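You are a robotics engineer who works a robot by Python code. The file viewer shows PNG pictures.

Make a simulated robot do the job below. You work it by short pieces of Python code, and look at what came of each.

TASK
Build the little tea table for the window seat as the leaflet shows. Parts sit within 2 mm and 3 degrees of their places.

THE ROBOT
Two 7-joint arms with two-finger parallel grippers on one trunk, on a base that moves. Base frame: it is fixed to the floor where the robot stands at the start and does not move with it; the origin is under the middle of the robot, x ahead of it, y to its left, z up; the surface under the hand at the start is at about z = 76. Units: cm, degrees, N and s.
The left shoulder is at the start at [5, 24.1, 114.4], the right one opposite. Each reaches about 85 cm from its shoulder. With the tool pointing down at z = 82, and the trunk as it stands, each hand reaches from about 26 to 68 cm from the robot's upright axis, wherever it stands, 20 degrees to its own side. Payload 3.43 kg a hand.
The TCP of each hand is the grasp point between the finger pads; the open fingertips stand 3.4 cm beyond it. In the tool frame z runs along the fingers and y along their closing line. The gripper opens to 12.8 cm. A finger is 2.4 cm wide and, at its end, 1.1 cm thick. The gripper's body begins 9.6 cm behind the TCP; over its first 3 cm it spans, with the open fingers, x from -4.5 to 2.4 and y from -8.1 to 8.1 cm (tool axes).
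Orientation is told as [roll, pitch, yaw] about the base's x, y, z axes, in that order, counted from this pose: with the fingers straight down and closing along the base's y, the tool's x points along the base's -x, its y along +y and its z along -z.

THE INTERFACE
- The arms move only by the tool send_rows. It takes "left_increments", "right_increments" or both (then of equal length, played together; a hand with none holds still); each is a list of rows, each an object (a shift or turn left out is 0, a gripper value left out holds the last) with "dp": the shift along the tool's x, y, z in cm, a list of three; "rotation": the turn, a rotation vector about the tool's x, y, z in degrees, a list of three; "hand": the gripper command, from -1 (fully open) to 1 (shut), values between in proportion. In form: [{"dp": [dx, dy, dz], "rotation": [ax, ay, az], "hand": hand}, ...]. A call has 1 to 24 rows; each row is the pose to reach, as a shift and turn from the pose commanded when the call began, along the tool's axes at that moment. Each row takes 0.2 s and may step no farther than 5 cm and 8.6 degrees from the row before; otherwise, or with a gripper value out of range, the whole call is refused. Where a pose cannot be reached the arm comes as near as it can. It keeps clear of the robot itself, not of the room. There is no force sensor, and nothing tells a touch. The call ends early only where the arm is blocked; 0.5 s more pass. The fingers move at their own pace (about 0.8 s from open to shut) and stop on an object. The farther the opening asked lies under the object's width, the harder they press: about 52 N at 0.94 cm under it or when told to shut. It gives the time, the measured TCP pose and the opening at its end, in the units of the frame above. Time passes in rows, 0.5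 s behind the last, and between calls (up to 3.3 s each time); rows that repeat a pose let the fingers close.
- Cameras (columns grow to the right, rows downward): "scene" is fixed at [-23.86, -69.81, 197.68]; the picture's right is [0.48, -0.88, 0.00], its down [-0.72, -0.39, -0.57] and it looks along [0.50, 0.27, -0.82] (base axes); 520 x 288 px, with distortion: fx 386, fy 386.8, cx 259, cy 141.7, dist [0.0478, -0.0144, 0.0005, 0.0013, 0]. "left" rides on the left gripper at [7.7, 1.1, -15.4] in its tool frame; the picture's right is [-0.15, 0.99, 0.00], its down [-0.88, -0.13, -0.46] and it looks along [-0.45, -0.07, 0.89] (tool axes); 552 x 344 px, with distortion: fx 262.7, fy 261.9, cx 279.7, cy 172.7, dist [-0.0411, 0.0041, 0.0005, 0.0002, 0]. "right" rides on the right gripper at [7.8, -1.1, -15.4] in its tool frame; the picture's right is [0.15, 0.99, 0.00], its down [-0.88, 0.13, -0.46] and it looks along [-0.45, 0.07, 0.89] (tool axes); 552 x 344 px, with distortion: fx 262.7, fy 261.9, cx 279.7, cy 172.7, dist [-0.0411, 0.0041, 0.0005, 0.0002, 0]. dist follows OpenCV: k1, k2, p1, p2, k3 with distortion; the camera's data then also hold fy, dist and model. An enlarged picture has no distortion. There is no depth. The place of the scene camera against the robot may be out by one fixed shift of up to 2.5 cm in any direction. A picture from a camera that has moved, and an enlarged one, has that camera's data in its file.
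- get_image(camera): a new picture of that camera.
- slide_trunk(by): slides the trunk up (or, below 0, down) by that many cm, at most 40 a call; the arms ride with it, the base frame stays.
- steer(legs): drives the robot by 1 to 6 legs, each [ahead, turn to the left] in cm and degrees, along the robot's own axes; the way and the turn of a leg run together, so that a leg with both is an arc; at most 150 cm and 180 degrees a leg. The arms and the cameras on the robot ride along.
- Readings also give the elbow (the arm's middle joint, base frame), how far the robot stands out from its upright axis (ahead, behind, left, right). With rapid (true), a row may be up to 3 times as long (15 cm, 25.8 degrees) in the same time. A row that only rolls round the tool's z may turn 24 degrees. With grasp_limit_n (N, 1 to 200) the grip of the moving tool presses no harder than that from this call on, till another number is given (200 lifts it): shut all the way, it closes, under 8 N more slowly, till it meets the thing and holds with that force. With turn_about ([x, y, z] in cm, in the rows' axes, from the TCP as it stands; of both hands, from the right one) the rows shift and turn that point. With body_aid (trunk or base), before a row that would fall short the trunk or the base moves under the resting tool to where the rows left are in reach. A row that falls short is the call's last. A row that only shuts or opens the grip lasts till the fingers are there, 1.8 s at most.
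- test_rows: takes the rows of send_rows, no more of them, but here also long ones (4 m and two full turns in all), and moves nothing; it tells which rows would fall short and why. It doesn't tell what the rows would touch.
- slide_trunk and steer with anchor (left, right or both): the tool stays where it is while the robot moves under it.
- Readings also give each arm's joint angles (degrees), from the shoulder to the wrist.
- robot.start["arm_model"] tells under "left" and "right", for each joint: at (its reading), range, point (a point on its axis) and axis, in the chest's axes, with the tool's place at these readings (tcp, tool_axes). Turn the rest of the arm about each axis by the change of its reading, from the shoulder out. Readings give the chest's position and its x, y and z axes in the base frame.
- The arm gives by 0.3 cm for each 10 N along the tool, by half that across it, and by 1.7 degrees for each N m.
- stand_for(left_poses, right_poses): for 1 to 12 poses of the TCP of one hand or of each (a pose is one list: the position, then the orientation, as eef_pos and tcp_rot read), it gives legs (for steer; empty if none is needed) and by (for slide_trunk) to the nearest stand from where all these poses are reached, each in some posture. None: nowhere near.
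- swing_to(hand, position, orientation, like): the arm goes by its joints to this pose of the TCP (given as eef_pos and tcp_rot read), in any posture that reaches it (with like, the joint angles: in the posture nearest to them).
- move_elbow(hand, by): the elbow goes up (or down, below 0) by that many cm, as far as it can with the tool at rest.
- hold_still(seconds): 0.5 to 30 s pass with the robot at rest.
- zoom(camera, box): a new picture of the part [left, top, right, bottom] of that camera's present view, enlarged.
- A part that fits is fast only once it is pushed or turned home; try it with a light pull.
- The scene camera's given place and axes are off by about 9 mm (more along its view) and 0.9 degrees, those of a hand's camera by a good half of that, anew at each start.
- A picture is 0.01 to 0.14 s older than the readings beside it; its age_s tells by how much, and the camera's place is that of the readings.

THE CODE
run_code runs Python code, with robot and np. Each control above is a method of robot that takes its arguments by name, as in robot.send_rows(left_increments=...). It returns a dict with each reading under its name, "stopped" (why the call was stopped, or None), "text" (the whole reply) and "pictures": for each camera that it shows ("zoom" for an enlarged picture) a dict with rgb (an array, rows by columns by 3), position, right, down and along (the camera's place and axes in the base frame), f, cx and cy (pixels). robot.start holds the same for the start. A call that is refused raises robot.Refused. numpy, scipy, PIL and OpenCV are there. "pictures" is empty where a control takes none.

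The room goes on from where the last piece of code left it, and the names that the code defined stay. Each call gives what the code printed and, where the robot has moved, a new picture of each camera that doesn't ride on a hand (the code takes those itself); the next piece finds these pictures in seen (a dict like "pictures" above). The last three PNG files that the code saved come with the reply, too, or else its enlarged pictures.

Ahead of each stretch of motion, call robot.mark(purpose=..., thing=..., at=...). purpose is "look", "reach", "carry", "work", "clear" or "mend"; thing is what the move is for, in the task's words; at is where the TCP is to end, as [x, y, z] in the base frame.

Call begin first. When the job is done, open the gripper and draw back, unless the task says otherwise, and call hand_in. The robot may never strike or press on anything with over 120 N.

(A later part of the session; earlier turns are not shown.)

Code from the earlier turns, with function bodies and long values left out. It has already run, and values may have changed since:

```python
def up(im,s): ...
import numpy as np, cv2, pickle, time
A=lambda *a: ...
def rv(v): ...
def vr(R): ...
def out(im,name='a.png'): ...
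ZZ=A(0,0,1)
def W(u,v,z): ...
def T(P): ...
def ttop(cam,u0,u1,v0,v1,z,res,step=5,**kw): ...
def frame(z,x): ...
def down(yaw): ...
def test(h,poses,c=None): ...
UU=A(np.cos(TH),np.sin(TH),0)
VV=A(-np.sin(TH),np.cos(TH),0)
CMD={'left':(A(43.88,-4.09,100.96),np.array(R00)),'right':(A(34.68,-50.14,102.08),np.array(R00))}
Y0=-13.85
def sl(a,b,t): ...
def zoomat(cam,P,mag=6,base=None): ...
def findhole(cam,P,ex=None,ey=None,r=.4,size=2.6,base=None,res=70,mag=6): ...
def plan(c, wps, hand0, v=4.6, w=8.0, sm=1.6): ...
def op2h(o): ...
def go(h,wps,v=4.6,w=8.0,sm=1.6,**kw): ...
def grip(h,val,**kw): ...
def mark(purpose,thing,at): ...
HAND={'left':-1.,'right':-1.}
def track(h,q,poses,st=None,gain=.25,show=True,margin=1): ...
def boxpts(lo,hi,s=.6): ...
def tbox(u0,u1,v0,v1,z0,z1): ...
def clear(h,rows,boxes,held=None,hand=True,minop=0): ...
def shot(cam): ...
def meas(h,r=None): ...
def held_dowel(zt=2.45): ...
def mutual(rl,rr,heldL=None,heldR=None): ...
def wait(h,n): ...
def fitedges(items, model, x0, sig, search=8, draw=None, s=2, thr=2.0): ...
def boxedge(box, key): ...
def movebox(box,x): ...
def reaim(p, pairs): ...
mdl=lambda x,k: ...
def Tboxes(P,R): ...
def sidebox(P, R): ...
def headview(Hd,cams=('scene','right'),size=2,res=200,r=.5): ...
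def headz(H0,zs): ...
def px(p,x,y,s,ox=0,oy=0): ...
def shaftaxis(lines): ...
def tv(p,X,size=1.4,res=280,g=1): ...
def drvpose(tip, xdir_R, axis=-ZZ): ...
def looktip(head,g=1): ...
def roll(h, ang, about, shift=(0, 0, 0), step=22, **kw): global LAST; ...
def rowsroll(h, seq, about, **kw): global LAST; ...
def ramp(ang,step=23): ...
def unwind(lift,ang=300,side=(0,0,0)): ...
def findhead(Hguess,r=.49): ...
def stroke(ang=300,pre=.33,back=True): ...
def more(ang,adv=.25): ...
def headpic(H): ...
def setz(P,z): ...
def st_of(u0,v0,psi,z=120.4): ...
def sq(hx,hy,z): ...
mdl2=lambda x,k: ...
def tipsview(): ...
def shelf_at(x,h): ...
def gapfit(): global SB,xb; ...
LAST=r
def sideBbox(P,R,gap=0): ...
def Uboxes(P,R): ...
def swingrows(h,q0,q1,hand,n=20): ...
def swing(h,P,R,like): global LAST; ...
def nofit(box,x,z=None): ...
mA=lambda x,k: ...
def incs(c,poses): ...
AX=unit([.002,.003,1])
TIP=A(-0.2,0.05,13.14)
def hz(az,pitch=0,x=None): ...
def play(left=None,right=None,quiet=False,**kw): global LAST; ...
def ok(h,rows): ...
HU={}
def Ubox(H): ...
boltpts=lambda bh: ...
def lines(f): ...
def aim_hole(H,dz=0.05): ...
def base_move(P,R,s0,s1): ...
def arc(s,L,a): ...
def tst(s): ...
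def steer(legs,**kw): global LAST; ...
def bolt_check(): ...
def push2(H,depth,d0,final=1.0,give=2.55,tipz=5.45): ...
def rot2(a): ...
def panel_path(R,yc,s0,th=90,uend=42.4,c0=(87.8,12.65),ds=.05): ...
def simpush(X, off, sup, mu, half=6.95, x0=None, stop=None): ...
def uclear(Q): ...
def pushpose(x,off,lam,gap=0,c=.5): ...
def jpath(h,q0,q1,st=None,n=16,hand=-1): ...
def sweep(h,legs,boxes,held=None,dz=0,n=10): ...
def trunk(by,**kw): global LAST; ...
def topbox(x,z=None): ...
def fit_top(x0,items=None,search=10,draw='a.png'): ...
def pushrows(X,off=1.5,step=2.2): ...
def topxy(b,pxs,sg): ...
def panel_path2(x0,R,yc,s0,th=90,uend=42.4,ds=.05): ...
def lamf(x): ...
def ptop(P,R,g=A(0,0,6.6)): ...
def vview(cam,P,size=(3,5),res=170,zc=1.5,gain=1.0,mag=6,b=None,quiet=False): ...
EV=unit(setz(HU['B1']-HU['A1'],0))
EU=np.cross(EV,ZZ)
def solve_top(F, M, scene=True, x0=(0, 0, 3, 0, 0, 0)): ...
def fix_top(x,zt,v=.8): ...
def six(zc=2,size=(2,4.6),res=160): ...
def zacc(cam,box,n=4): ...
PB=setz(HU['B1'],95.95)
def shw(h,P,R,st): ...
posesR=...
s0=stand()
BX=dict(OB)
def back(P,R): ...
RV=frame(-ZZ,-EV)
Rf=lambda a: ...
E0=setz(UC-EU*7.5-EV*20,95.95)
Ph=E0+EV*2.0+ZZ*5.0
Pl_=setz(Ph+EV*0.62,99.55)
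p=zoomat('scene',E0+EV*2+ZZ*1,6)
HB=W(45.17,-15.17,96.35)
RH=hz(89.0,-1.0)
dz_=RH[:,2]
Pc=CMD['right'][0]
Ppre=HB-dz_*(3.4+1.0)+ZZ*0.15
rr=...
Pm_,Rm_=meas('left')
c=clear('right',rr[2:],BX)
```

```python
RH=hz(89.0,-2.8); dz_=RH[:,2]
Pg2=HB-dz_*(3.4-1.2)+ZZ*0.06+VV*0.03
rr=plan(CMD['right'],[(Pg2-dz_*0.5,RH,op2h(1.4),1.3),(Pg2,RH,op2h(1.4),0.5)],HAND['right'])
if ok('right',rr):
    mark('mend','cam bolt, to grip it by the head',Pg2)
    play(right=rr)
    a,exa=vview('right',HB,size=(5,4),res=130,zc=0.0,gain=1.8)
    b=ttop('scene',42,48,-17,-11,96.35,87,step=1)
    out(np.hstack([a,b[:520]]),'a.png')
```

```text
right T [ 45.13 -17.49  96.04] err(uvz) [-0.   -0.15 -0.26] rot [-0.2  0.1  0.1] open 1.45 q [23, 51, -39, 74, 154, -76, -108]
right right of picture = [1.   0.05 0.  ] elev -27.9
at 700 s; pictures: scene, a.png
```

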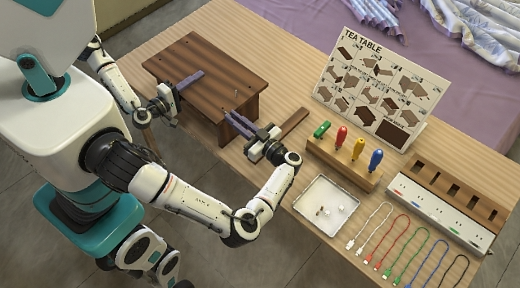

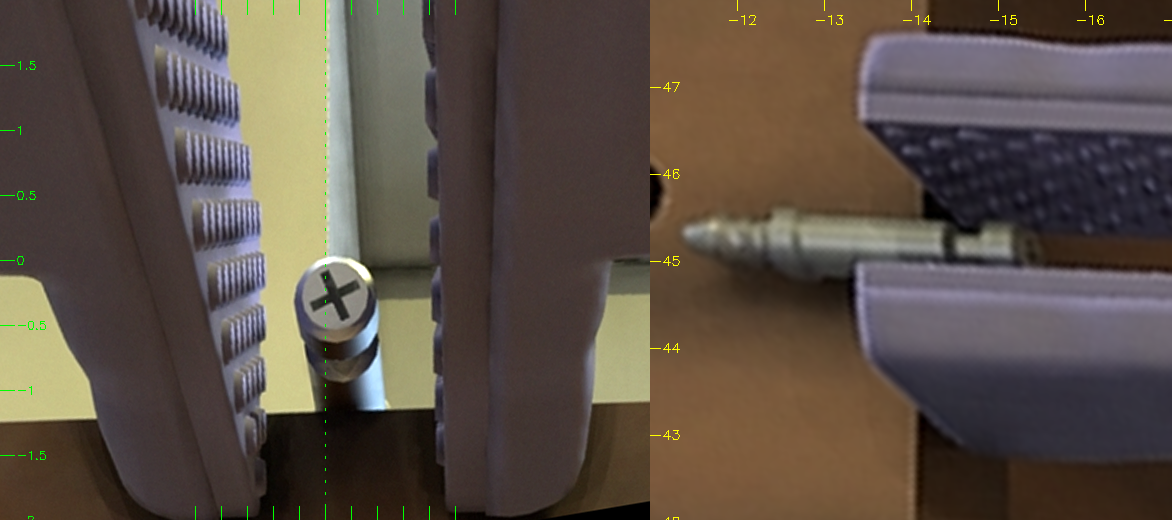

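```python
r=grip('right',1)
a,exa=vview('right',HB,size=(5,4),res=130,zc=0.0,gain=1.8)
b=ttop('scene',42,48,-17,-11,96.35,87,step=1)
out(np.hstack([a,b[:520]]),'a.png')
```

```text
right T [ 45.16 -17.47  96.04] err(uvz) [ 0.03 -0.13 -0.26] rot [-0.2  0.  -0.1] open 0.44 q [23, 51, -39, 74, 154, -76, -108]
right right of picture = [1.   0.05 0.  ] elev -27.9
at 701 s; pictures: scene, a.png
```

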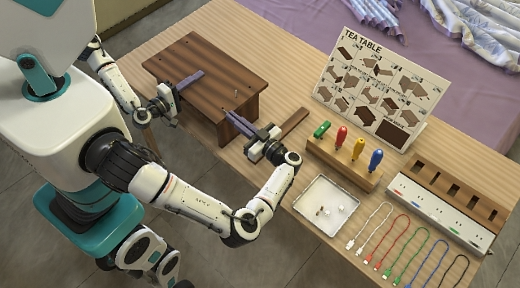

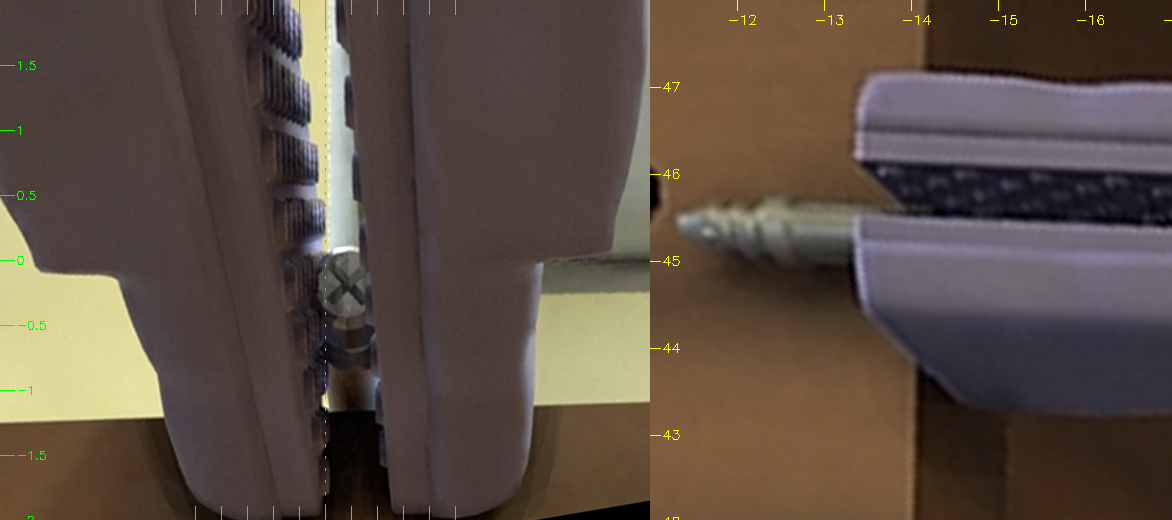

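```python
for L_,a_ in [(7.5,13),(9,13),(9,16),(10,14),(11,12)]:
    st=arc(s0,L_,a_); print((L_,a_),tst(st),{k:round(shw('right',*v,st),1) for k,v in posesR.items() if k in('red','redup','drvB')}, round(shw('left',*CMD['left'],st),1))
    res=track('left',LAST['left_joint angles'],[CMD['left']],st)
s1=arc(s0,9,14)
RI=frame(-ZZ,UU)
Pc=CMD['right'][0]
Pb_,Rb_=base_move(W(52,14,107.5),RI,s1,s0); print(T(Pb_),T(Rb_[:,0]))
rr=plan(CMD['right'],[(Pc+ZZ*2.5-EV*0.5,RH,1,1.6),(Pc+ZZ*8+EV*2,hz(88,35)),(W(45,-8,107.5),hz(88,78)),(Pb_,Rb_)],1)
heldB=boxpts([-0.35,-0.35,2.1],[0.35,0.35,6.0],0.3)
BX.pop('boltA',None)
print(len(rr),clear('right',rr[1:],BX,heldB),mutual([CMD['left']+(1,)],rr,None,heldB),ok('right',rr))
res=track('right',LAST['right_joint angles'],[r[:2] for r in rr[3::4]]+[rr[-1][:2]],s0)
res=track('right',res[-1][0],[(PB+ZZ*7,RI),(PB+ZZ*6,RI@rv([0,0,130])),(PB+ZZ*6,RI@rv([0,0,260]))],s1)
```

```text
(7.5, 13) [ 5.9  1.1 17.8] {'red': np.float64(55.5), 'redup': np.float64(56.0), 'drvB': np.float64(57.1)} 40.8
[49  6 95] [  60    4 -122  104  -39  -96 -159] elb [ 31  25 -17] 
(9, 13) [ 7.3  1.4 17.8] {'red': np.float64(54.3), 'redup': np.float64(54.9), 'drvB': np.float64(56.0)} 40.1
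[49  6 95] [  59    4 -122  105  -40  -99 -160] elb [ 31  25 -17] 
(9, 16) [ 7.3  1.7 20.8] {'red': np.float64(53.9), 'redup': np.float64(54.4), 'drvB': np.float64(54.6)} 40.9
[49  6 95] [  59    2 -122  104  -39  -96 -160] elb [ 31  23 -17] 
(10, 14) [ 8.3  1.7 18.8] {'red': np.float64(53.4), 'redup': np.float64(54.0), 'drvB': np.float64(54.8)} 40.0
[49  6 95] [  58    3 -123  106  -40  -99 -161] elb [ 31  24 -17] 
(11, 12) [ 9.3  1.7 16.8] {'red': np.float64(53.0), 'redup': np.float64(53.5), 'drvB': np.float64(54.9)} 39.1
[49  6 95] [  57    4 -124  108  -42 -102 -162] elb [ 30  25 -18] 
[ 44.905   0.979 107.5  ] [ 0.97  -0.242  0.   ]
23 {'A': (4.81, 0), 'pinsA': (3.88, 0), 'top': (1.17, 0), 'boltB': (6.38, 4)} (np.float64(4.9), 22) True
[ 45 -17 101] [ 26  61 -37  90 145 -66 -93] elb [ 14 -51 -14] 
[ 45 -14 105] [ 53  62 -48 106 111 -70 -49] elb [ 18 -51  -8] 
[ 45  -9 107] [ 80  39 -64 104  92 -96 -20] elb [ 30 -42  -4] 
[ 45  -5 108] [  87   28  -71   96   93 -100  -44] elb [ 33 -37  -1] 
[ 45  -1 107] [  91   19  -78   89   93 -101  -73] elb [ 35 -33   1] 
[ 45   1 107] [  94   15  -81   86   93 -100  -89] elb [ 35 -30   3] 
[ 54  22 103] [ 92  -1 -86  64  90 -94 -96] elb [ 36 -21   1] 
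[ 54  22 102] [ 93  -1 -90  64  93 -91  34] elb [ 36 -22   2] 
[ 54  22 102] [ 95  -1 -94  64  96 -89 164] elb [ 36 -21   3]
at 701 s; pictures: scene
```

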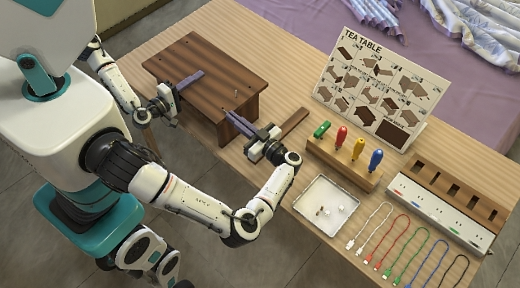

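```python
s1=arc(s0,10,14)
Pb_,Rb_=base_move(W(53,14,107.5),RI,s1,s0)
rr=plan(CMD['right'],[(Pc+ZZ*2.5-EV*0.5,RH,1,1.6),(Pc+ZZ*8+EV*2,hz(88,35)),(W(45,-8,107.5),hz(88,78)),(Pb_,Rb_)],1,w=8.4)
Lrest=CMD['left']
if ok('right',rr):
    mark('mend','cam bolt, to the pilot hole in the top',W(53,14,107.5))
    play(right=rr)
    print(LAST['right_opening'])
    Pm,Rm=meas('right'); Bq=Pm+Rm[:,2]*3.4
    b,exb=vview('scene',Bq,size=(4,6),res=110,zc=-1.0,gain=1.6)
    a,exa=vview('right',Bq,size=(4,6),res=110,zc=-1.0,gain=1.6)
    out(np.hstack([a,b]),'a.png')
```

```text
right T [ 44.96   0.75 107.42] err(uvz) [ 0.08 -0.02 -0.08] rot [ 0.   0.  -0.1] open 0.44 q [92, 14, -78, 86, 91, -103, -89]
0.44
scene right of picture = [ 0.82 -0.57  0.  ] elev 45.2
right right of picture = [ 0.11  0.99 -0.  ] elev 66.8
at 705 s; pictures: scene, a.png
```

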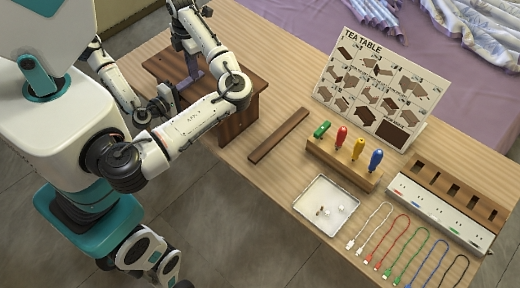

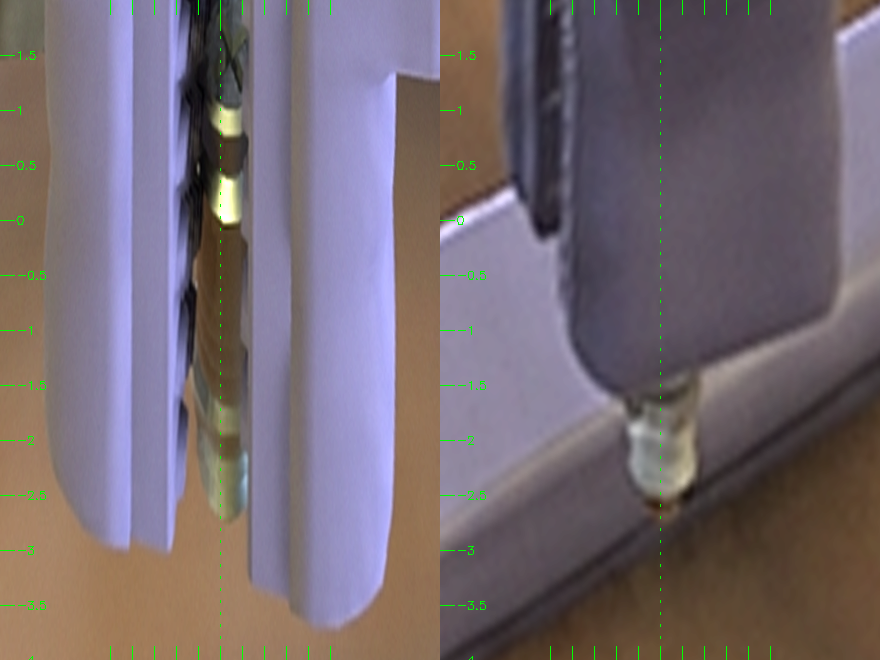

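```python
eL=meas('left')[0]-CMD['left'][0]; eR=meas('right')[0]-CMD['right'][0]
c=sweep('right',[[10,14]],BX,heldB); print(c)
if min(v[0] for v in c.values())>3:
    steer([[10,14]],anchor='left')
    print(np.round(T(CMD['left'][0]),2),np.round(T(Lrest[0]),2),np.round(vr(CMD['left'][1]@Lrest[1].T),2),LAST['left_joint angles'],LAST['right_joint angles'])
    r=shot('right'); out(up(r['rgb'],2),'a.png')
```

```text
{'top': (5.54, 9)}
stopped None stand [ 8.3  1.8 18.8] 123.2 L [49.1  6.  95.1] R [ 53.1  14.3 107.4]
[49.12  6.03 95.15] [49.17  5.89 95.05] [0.   0.16 0.14] [58.7, 2.4, -123.8, 105.9, -39.2, -100.0, -160.3] [91.3, 14.3, -77.7, 85.9, 90.6, -102.8, -89.2]
at 708 s; pictures: scene, a.png
```

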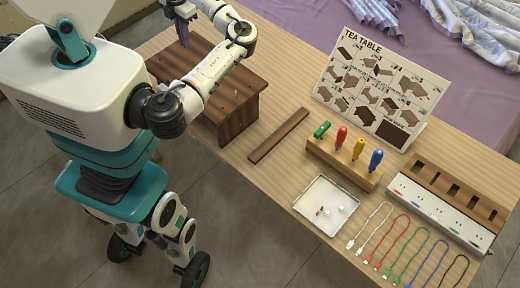

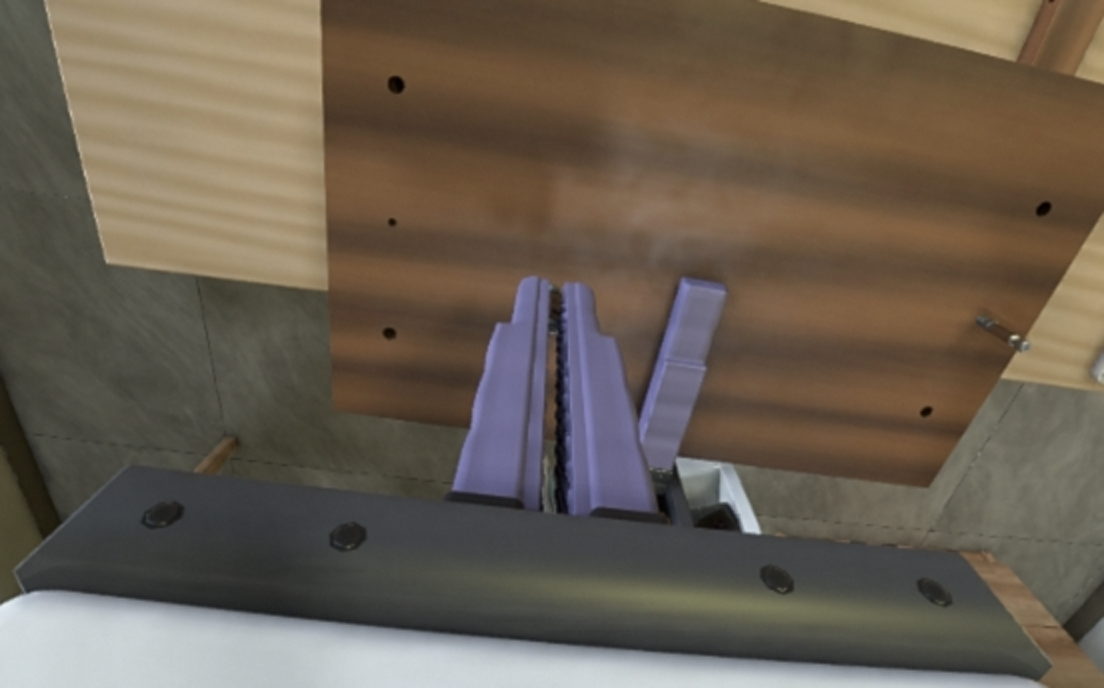

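```python
ZP=96.05
def h3(C):
    o=[]
    for du,r_ in [(-6.5,.4),(0,.22),(6.5,.4)]:
        h=findhole('right',setz(C+EU*du,ZP),r=r_); o.append(h); print(du,np.round(T(h['P']),2),round(h['r'],3),round(h['e'],2))
    print('span',np.linalg.norm(o[2]['P']-o[0]['P']))
    return o
o=h3(PB); ims=[x['im'] for x in o]
hs=findhole('scene',setz(PB+EU*6.5,ZP),r=.4); print('scene',np.round(T(hs['P']),2),hs['r']); ims.append(hs['im'])
out(up(np.hstack(ims),2),'a.png')
p=zoomat('scene',setz(PB,98),5); out(up(p['rgb'],2),'b.png')
```

```text
-6.5 [46.96 22.84 96.05] 0.389 0.25
0 [53.37 22.68 96.05] 0.213 0.06
6.5 [59.79 22.52 96.05] 0.392 0.25
span 12.831225110872055
scene [60.82 22.7  96.05] 0.3821418845770976
at 708 s; pictures: a.png, b.png
```

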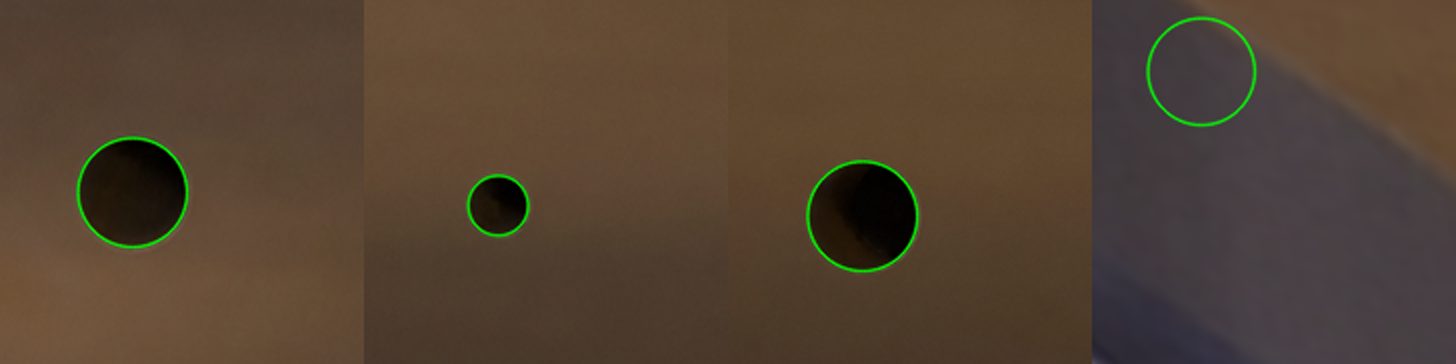

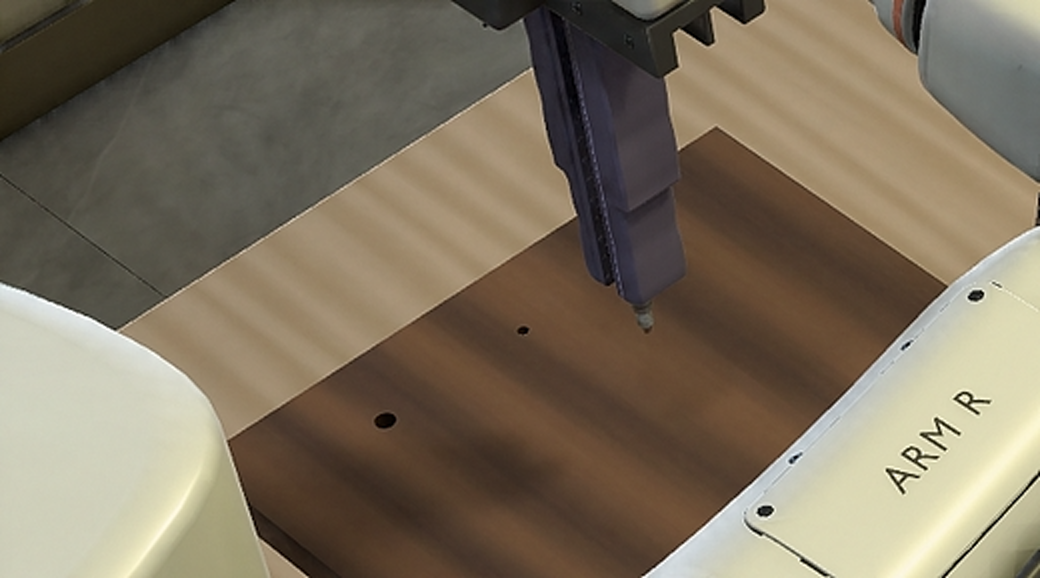

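```python
HP=W(53.33,22.70,95.95)
hs=findhole('scene',HP,r=.22); print('scene',np.round(T(hs['P']),2),hs['r']); HPs=hs['P']
TB=A([0.03,0.0,6.0])
Ph=HP+ZZ*1.0-RI@TB
rr=plan(CMD['right'],[(Ph+ZZ*1.0,RI,1,3.0),(Ph,RI,1,1.0)],1)
if ok('right',rr):
    mark('mend','cam bolt, to the pilot hole in the top',Ph)
    play(right=rr)
def look2(H,Hs,zc=1.0):
    a,exa=vview('right',H,size=(3,5),res=130,zc=zc,gain=1.6)
    acc=0
    for k in range(3):
        b,exb=vview('scene',Hs,size=(3,5),res=130,zc=zc,gain=1.6,quiet=k>0); acc=acc+b.astype(float)
    c=ttop('right',T(H)[0]-2.5,T(H)[0]+2.5,T(H)[1]-1.5,T(H)[1]+1.5,H[2],130,step=1)
    out(np.hstack([a,(acc/3).astype(np.uint8),c[:650]]),'a.png')
    return exa,exb
exa,exb=look2(HP,HPs)
```

```text
scene [53.4  22.52 95.95] 0.20589326375078718
right T [ 53.29  22.61 103.18] err(uvz) [-0.01 -0.09  0.23] rot [ 0.1 -0.1 -0. ] open 0.44 q [89, -1, -81, 66, 85, -98, -94]
right right of picture = [-0.11  0.99 -0.  ] elev 70.7
scene right of picture = [ 0.85 -0.53  0.  ] elev 41.3
at 710 s; pictures: scene, a.png
```

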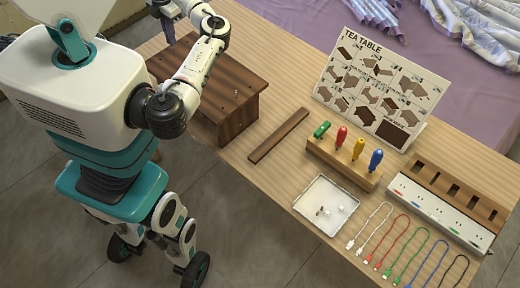

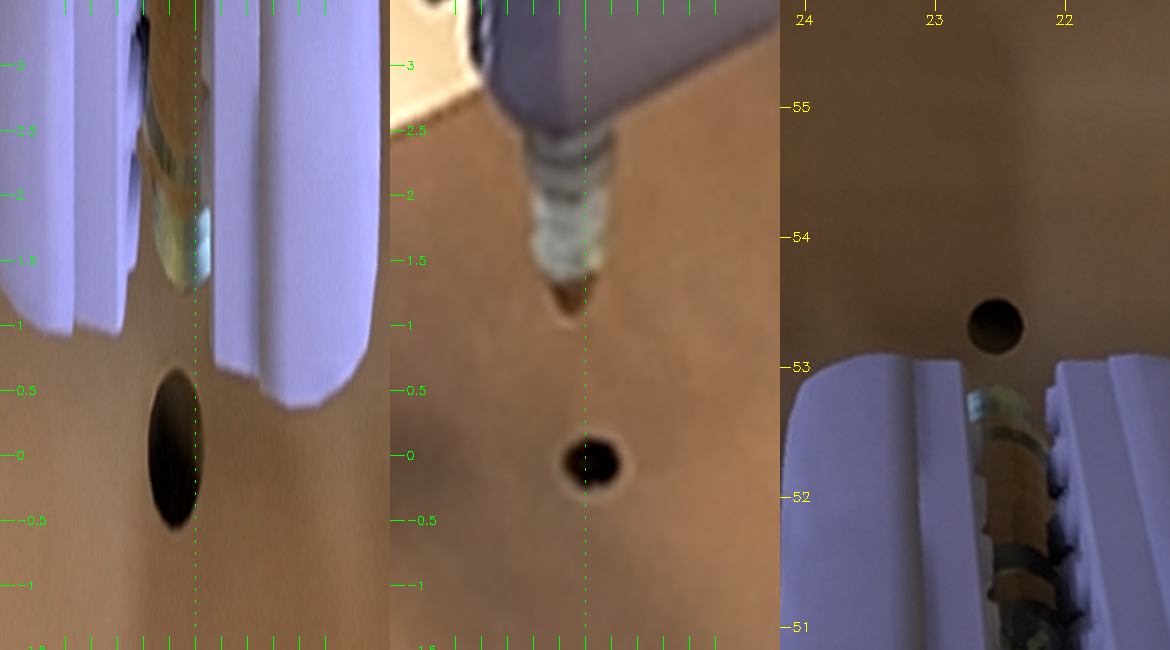

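```python
P2=CMD['right'][0]+UU*0.17-VV*0.08-ZZ*1.0
go('right',[(P2,RI,1,0.6)])
exa,exb=look2(HP,HPs)
```

```text
right T [ 53.51  22.54 102.12] err(uvz) [ 0.04 -0.08  0.17] rot [ 0.1 -0.  -0. ] open 0.44 q [88, -1, -81, 66, 84, -97, -94]
right right of picture = [-0.1   0.99 -0.  ] elev 69.6
scene right of picture = [ 0.85 -0.53  0.  ] elev 41.3
at 711 s; pictures: scene, a.png
```

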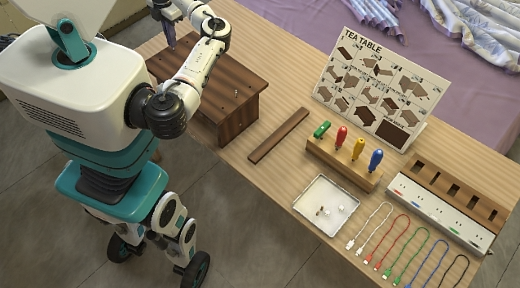

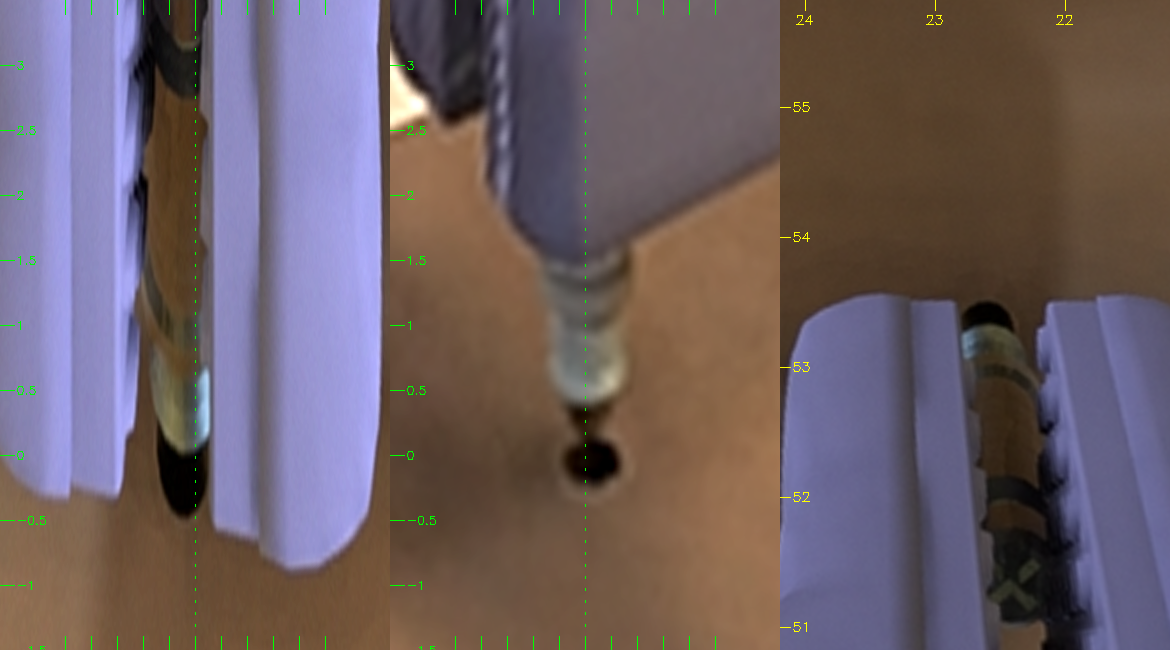

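```python
P3=CMD['right'][0]+exb*0.03-ZZ*0.85
mark('work','cam bolt, started in the top',P3)
go('right',[(P3,RI,1,0.35)])
exa,exb=look2(HP,HPs)
```

```text
right T [ 53.47  22.47 101.54] err(uvz) [-0.03 -0.13  0.44] rot [ 0.5 -0.2  0.1] open 0.44 q [87, -1, -82, 67, 84, -96, -94]
right right of picture = [-0.09  1.   -0.  ] elev 68.9
scene right of picture = [ 0.85 -0.53  0.  ] elev 41.3
at 712 s; pictures: scene, a.png
```

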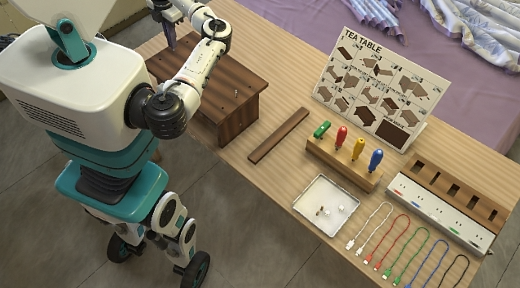

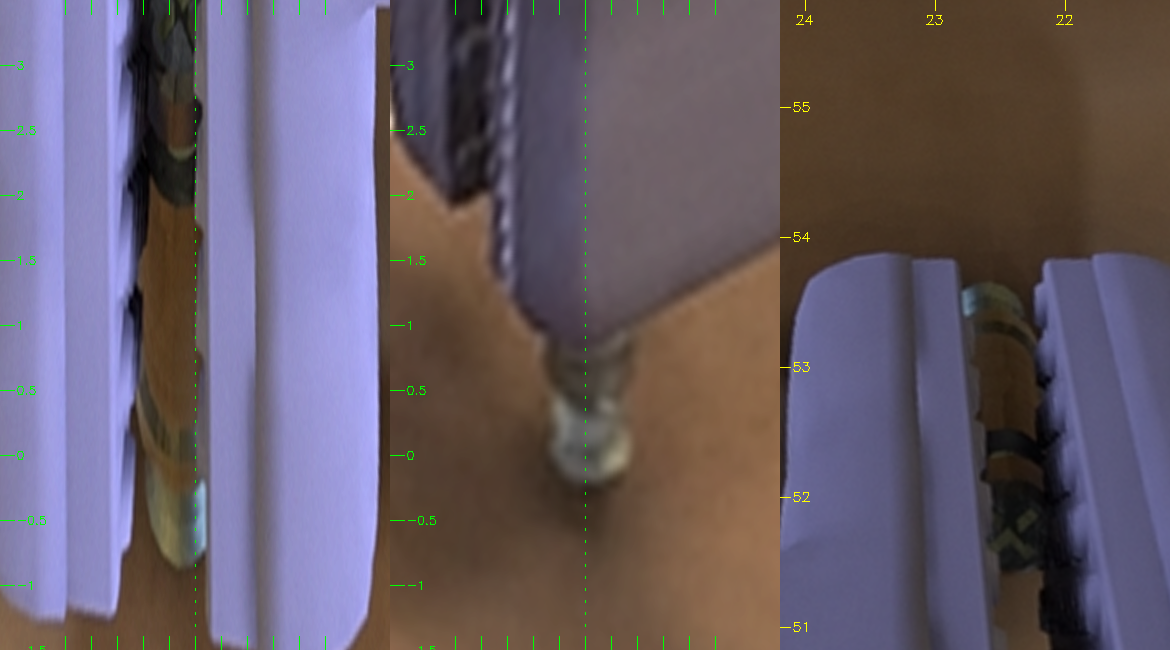

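```python
z0=meas('right')[0][2]
rows=[(CMD['right'][0],RI@rv([0,0,a])) for a in (60,120,180,250)]
print(test('right',rows))
seq=[(-ZZ*0.22*k,250*k) for k in ramp(250,20)]
r=rowsroll('right',seq,A([0.03,0,6.0]))
Pm,Rm=meas('right'); print('sank',z0-Pm[2],'give',Pm[2]-CMD['right'][0][2],'twist',vr(CMD['right'][1].T@Rm),r['right_opening'],r['right_joint angles'])
exa,exb=look2(HP,HPs)
```

```text
every row is in reach
sank 0.14287714849433542 give 0.47123355336954376 twist [-0.034  0.244 -0.499] 0.44 [81.6, -1.7, -73.3, 67.0, 75.4, -101.8, 154.2]
right right of picture = [-0.89 -0.46  0.  ] elev 69.9
scene right of picture = [ 0.85 -0.53  0.  ] elev 41.3
at 715 s; pictures: scene, a.png
```

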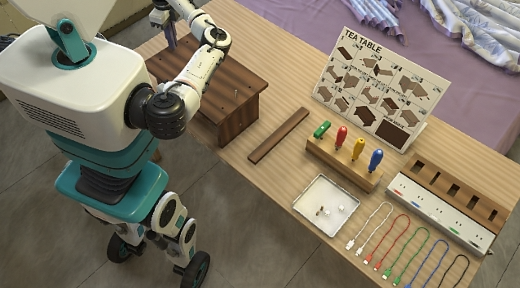

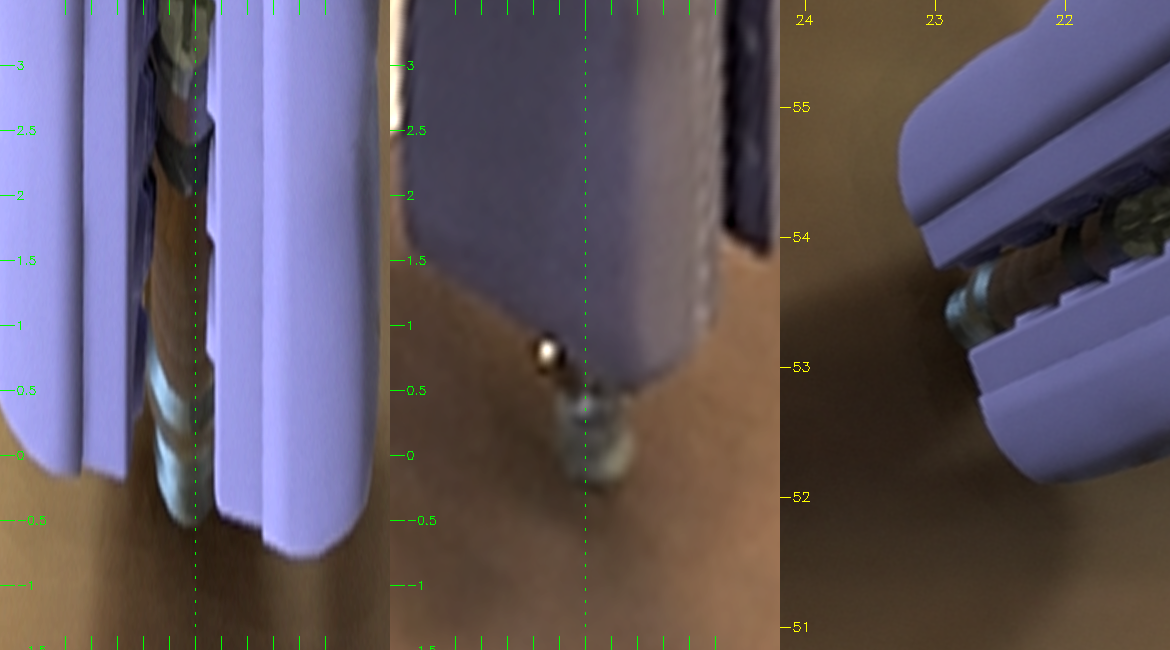

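```python
Pc,Rc=CMD['right']
go('right',[(Pc+ZZ*0.25,Rc,1,0.5)],sm=0.5)
r=grip('right',op2h(1.5))
exa,exb=look2(HP,HPs,1.5)
```

```text
right T [ 53.5   22.21 101.44] err(uvz) [-0.04 -0.36  0.31] rot [0.1 0.4 0.5] open 0.44 q [82, -2, -73, 67, 76, -102, 154]
right T [ 53.71  22.42 101.32] err(uvz) [ 0.17 -0.16  0.19] rot [ 0.1  0.1 -0.1] open 1.44 q [82, -2, -73, 66, 75, -102, 154]
right right of picture = [-0.9  -0.44  0.  ] elev 70.0
scene right of picture = [ 0.85 -0.53  0.  ] elev 41.3
at 717 s; pictures: scene, a.png
```

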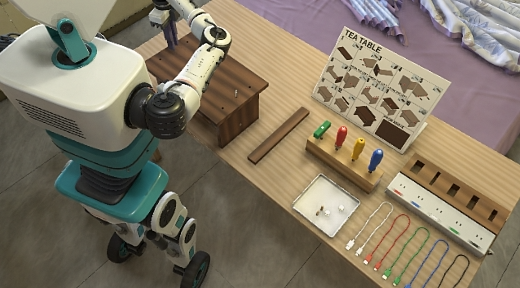

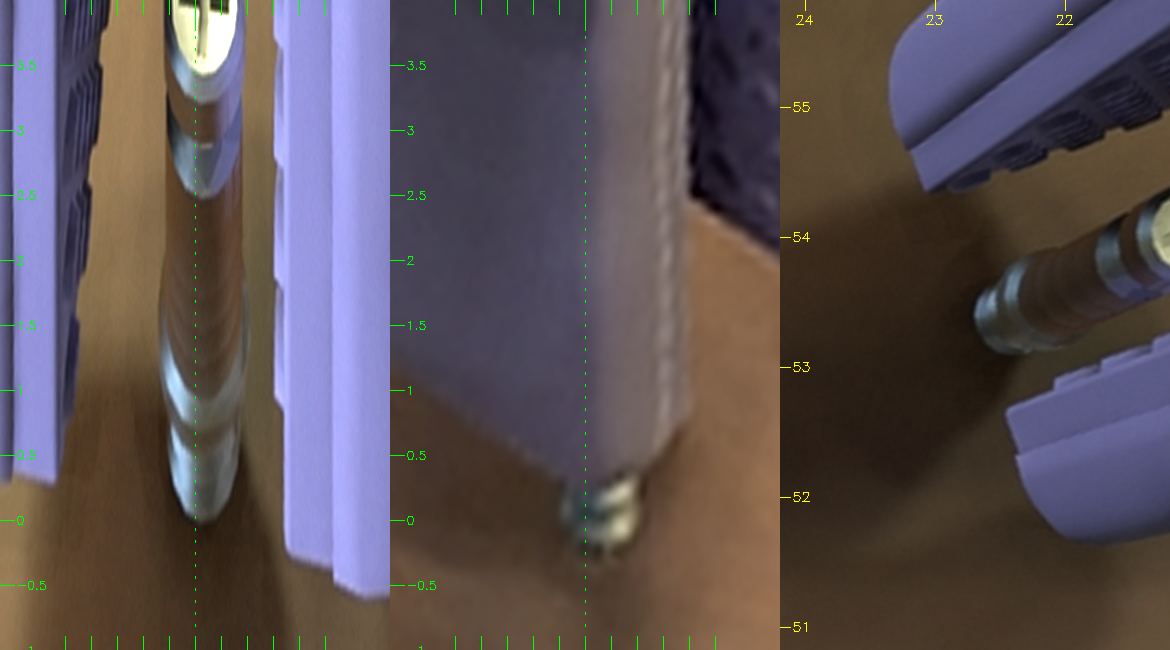

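```python
Pc,Rc=CMD['right']
RD=down(Y0)
Prk=W(66.6,-45.1,95.5)
Ph=W(65.5,-45.1,103.5)
rr=plan(CMD['right'],[(Pc+ZZ*3.2,Rc,op2h(1.8),1.8),(W(54,14,108),sl(Rc,RD,.25),op2h(2.5)),(W(60,-25,108),sl(Rc,RD,.85),op2h(4.4)),(Ph,RD,op2h(4.6),3.5)],HAND['right'])
BX['boltA']=tbox(53,53.8,22.1,22.9,96,99.5)
c=clear('right',rr[2:],BX); print(len(rr),c)
if ok('right',rr) and min(v[0] for v in c.values())>0.8:
    mark('reach','cross-head screwdriver',Ph)
    play(right=rr)
    a=ttop('right',62,71,-50,-40,95.0,80,step=1)
    out(a,'a.png')
    ims=[]
    for Q in (setz(HU['A1'],95.95),HPs):
        acc=0
        for k in range(4):
            b,exb=vview('scene',Q,size=(3,5),res=130,zc=1.7,gain=1.6,quiet=k>0); acc=acc+b.astype(float)
        ims.append((acc/4).astype(np.uint8))
    out(np.hstack(ims),'b.png')
```

```text
20 {'pinsB': (7.49, 0), 'drivers': (3.97, 17), 'top': (5.73, 0), 'boltB': (5.27, 7), 'boltA': (2.22, 0)}
right T [ 65.54 -45.26 103.67] err(uvz) [ 0.04 -0.16  0.17] rot [0.1 0.1 0.2] open 4.55 q [84, 83, -75, 71, 86, -98, 6]
scene right of picture = [ 0.72 -0.69  0.  ] elev 48.9
scene right of picture = [ 0.85 -0.53  0.  ] elev 41.3
at 721 s; pictures: scene, a.png, b.png
```

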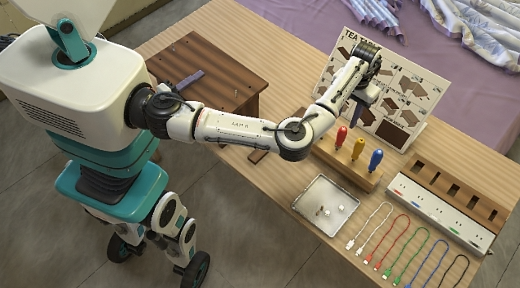

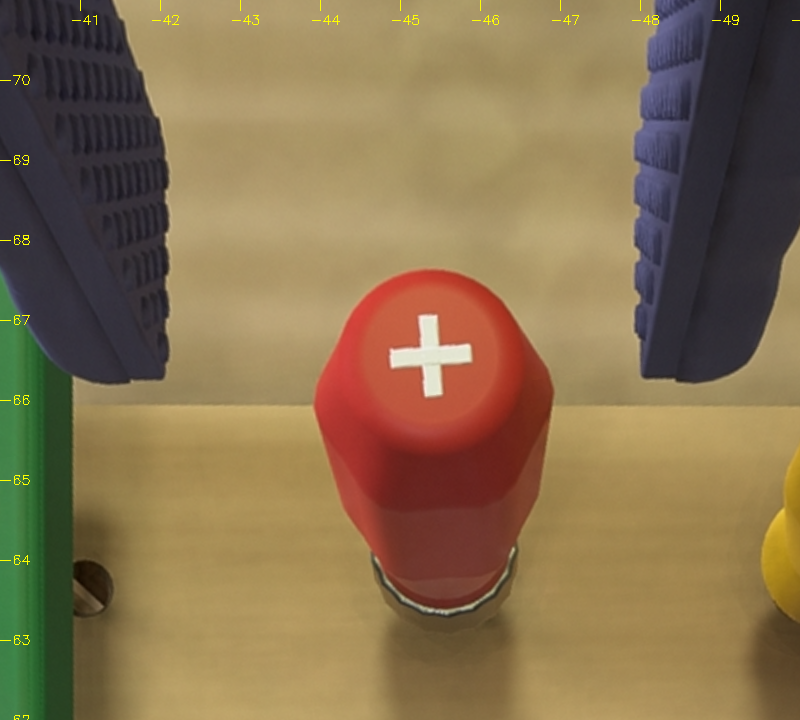

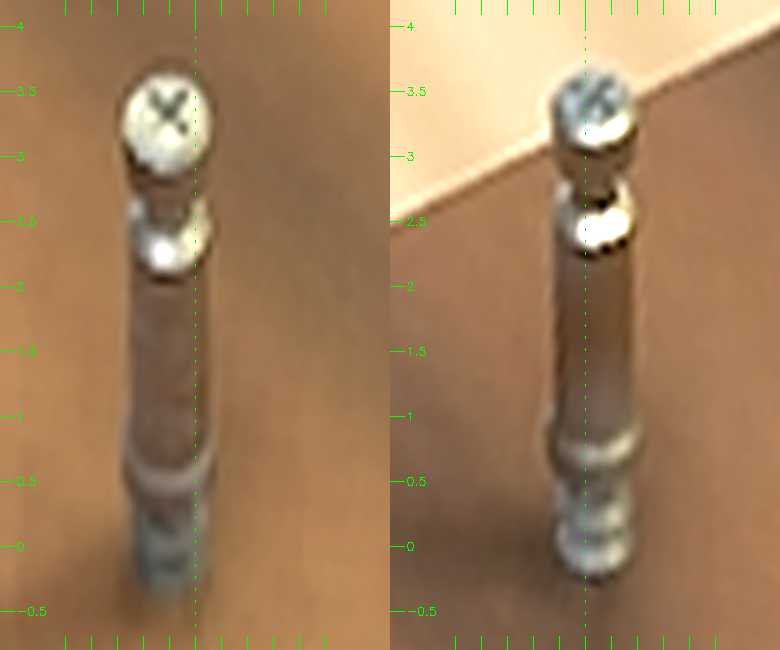

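```python
b=ttop('scene',63,70,-49,-42,95.0,80,step=1)
c,ex=vview('scene',W(66.6,-45.2,82.75),size=(6,17),res=50,zc=7,gain=1.3,mag=6)
out(np.hstack([cv2.copyMakeBorder(b,0,c.shape[0]-b.shape[0],0,0,0),c]),'a.png')
print(T(shot('right')['position']),T(shot('scene')['position']))
print(TIP,AX)
```

```text
scene right of picture = [ 0.36 -0.93  0.  ] elev 55.0
[ 57.667 -46.31  118.789] [ -7.491 -73.975 196.072]
[-0.2   0.05 13.14] [0.002 0.003 1.   ]
at 721 s; pictures: a.png
```

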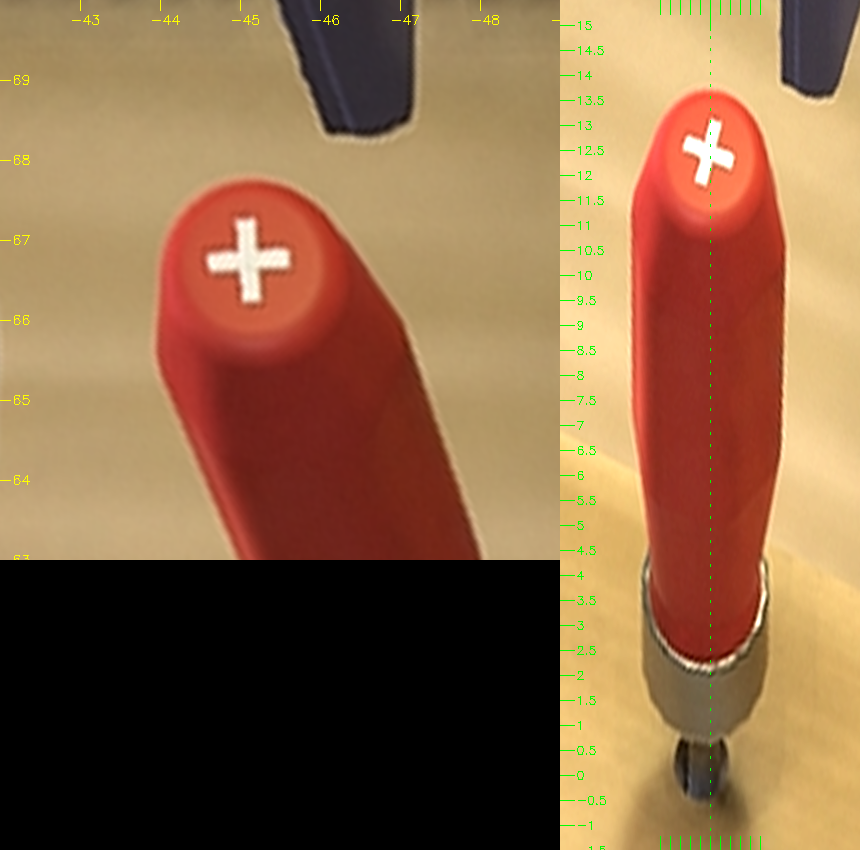

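```python
RDg=down(Y0-27.5)
Pgd=W(66.58,-45.25,89.65)
rr=plan(CMD['right'],[(setz(Pgd,99.3),RDg,op2h(4.4),3.0),(setz(Pgd,93),RDg,op2h(4.4),3.0),(Pgd,RDg,op2h(4.2),2)],HAND['right'])
if ok('right',rr):
    mark('reach','cross-head screwdriver',Pgd)
    play(right=rr)
    r=shot('right'); out(up(r['rgb'],2),'a.png')
    p=zoomat('scene',W(66.6,-45.2,90),6); out(up(p['rgb'],2),'b.png')
```

```text
right T [ 66.65 -45.3   89.67] err(uvz) [ 0.07 -0.05  0.02] rot [ 0.2 -0.   0. ] open 4.26 q [73, 79, -88, 65, 94, -75, 31]
at 723 s; pictures: scene, a.png, b.png
```

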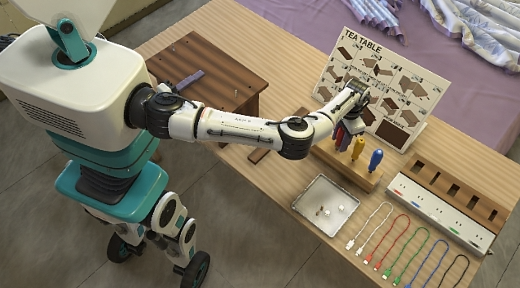

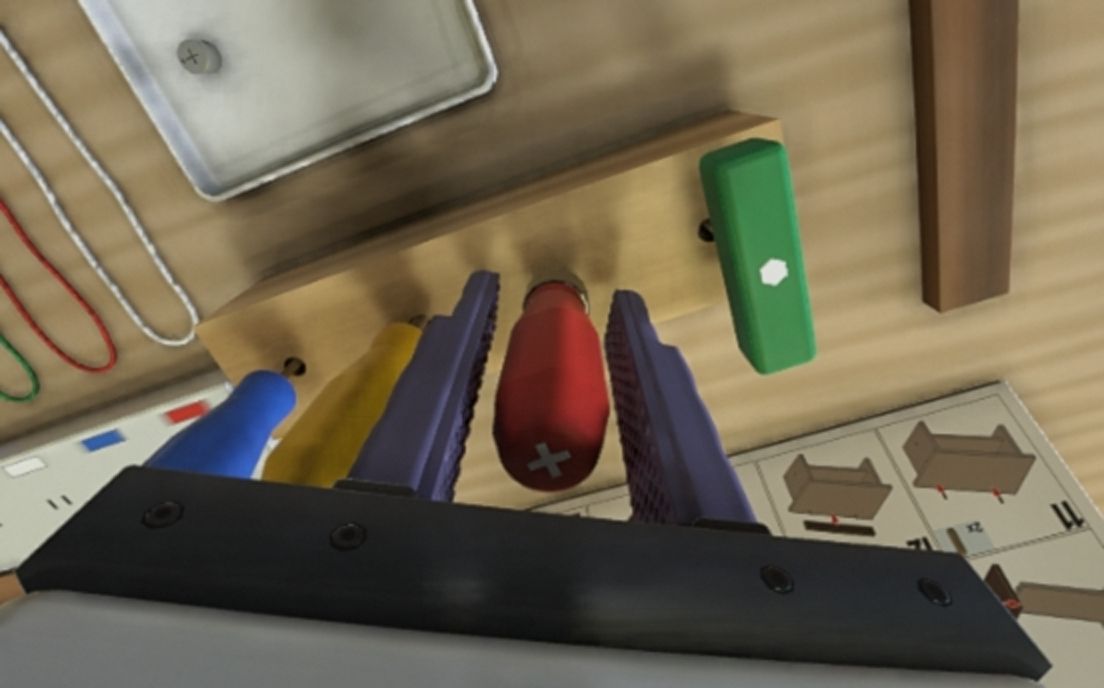

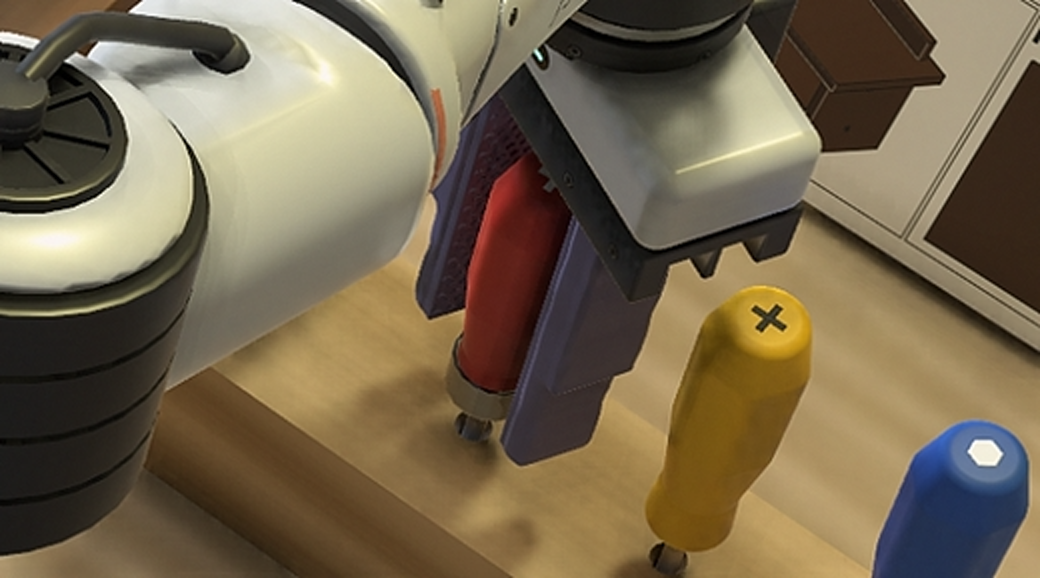

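```python
r=grip('right',1)
PRK=(CMD['right'][0].copy(),CMD['right'][1].copy()); PRKm=meas('right')
PN=setz(HU['A1']+UU*(-0.2)+VV*0.1,99.45)
R1=down(Y0+45)
rr=plan(CMD['right'],[(setz(Pgd,98),RDg,1,2.6),(setz(Pgd,105)+VV*1,RDg@rv([0,0,-6]),1),(W(60,-27,114),down(Y0+10)),(PN+ZZ*15.5,R1,1,3.6)],1)
heldD=boxpts([-0.4,-0.4,3],[0.4,0.4,13.6],0.4)
c=clear('right',rr[5:],{k:v for k,v in BX.items() if k!='drivers'},heldD); print(len(rr),c)
if 2.3<r['right_opening']<3.1 and ok('right',rr) and min(v[0] for v in c.values())>1.0:
    mark('carry','cross-head screwdriver, to the cam bolt',rr[-1][0])
    play(right=rr)
    Pm,Rm=meas('right'); Q=Pm+Rm[:,2]*13.1
    a,exa=vview('right',Q,size=(4,8),res=90,zc=0.5,gain=1.6)
    b,exb=vview('scene',Q,size=(4,8),res=90,zc=0.5,gain=1.6)
    out(np.hstack([a,b]),'a.png')
    r=shot('right'); out(up(r['rgb'],2),'b.png')
```

```text
right T [ 66.8  -45.23  89.72] err(uvz) [0.22 0.02 0.07] rot [0.3 0.2 0.1] open 2.69 q [73, 79, -88, 64, 94, -75, 31]
16 {'pinsA': (7.09, 9), 'Tkey': (3.74, 0), 'top': (5.15, 8), 'boltB': (1.69, 9)}
right T [ 52.64 -10.7  115.1 ] err(uvz) [ 0.1  -0.08  0.15] rot [ 0.1 -0.1  0.3] open 2.69 q [107, 58, -79, 114, 109, -108, 33]
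right right of picture = [ 0.79 -0.61  0.  ] elev 74.1
scene right of picture = [ 0.72 -0.69  0.  ] elev 47.1
at 728 s; pictures: scene, a.png, b.png
```

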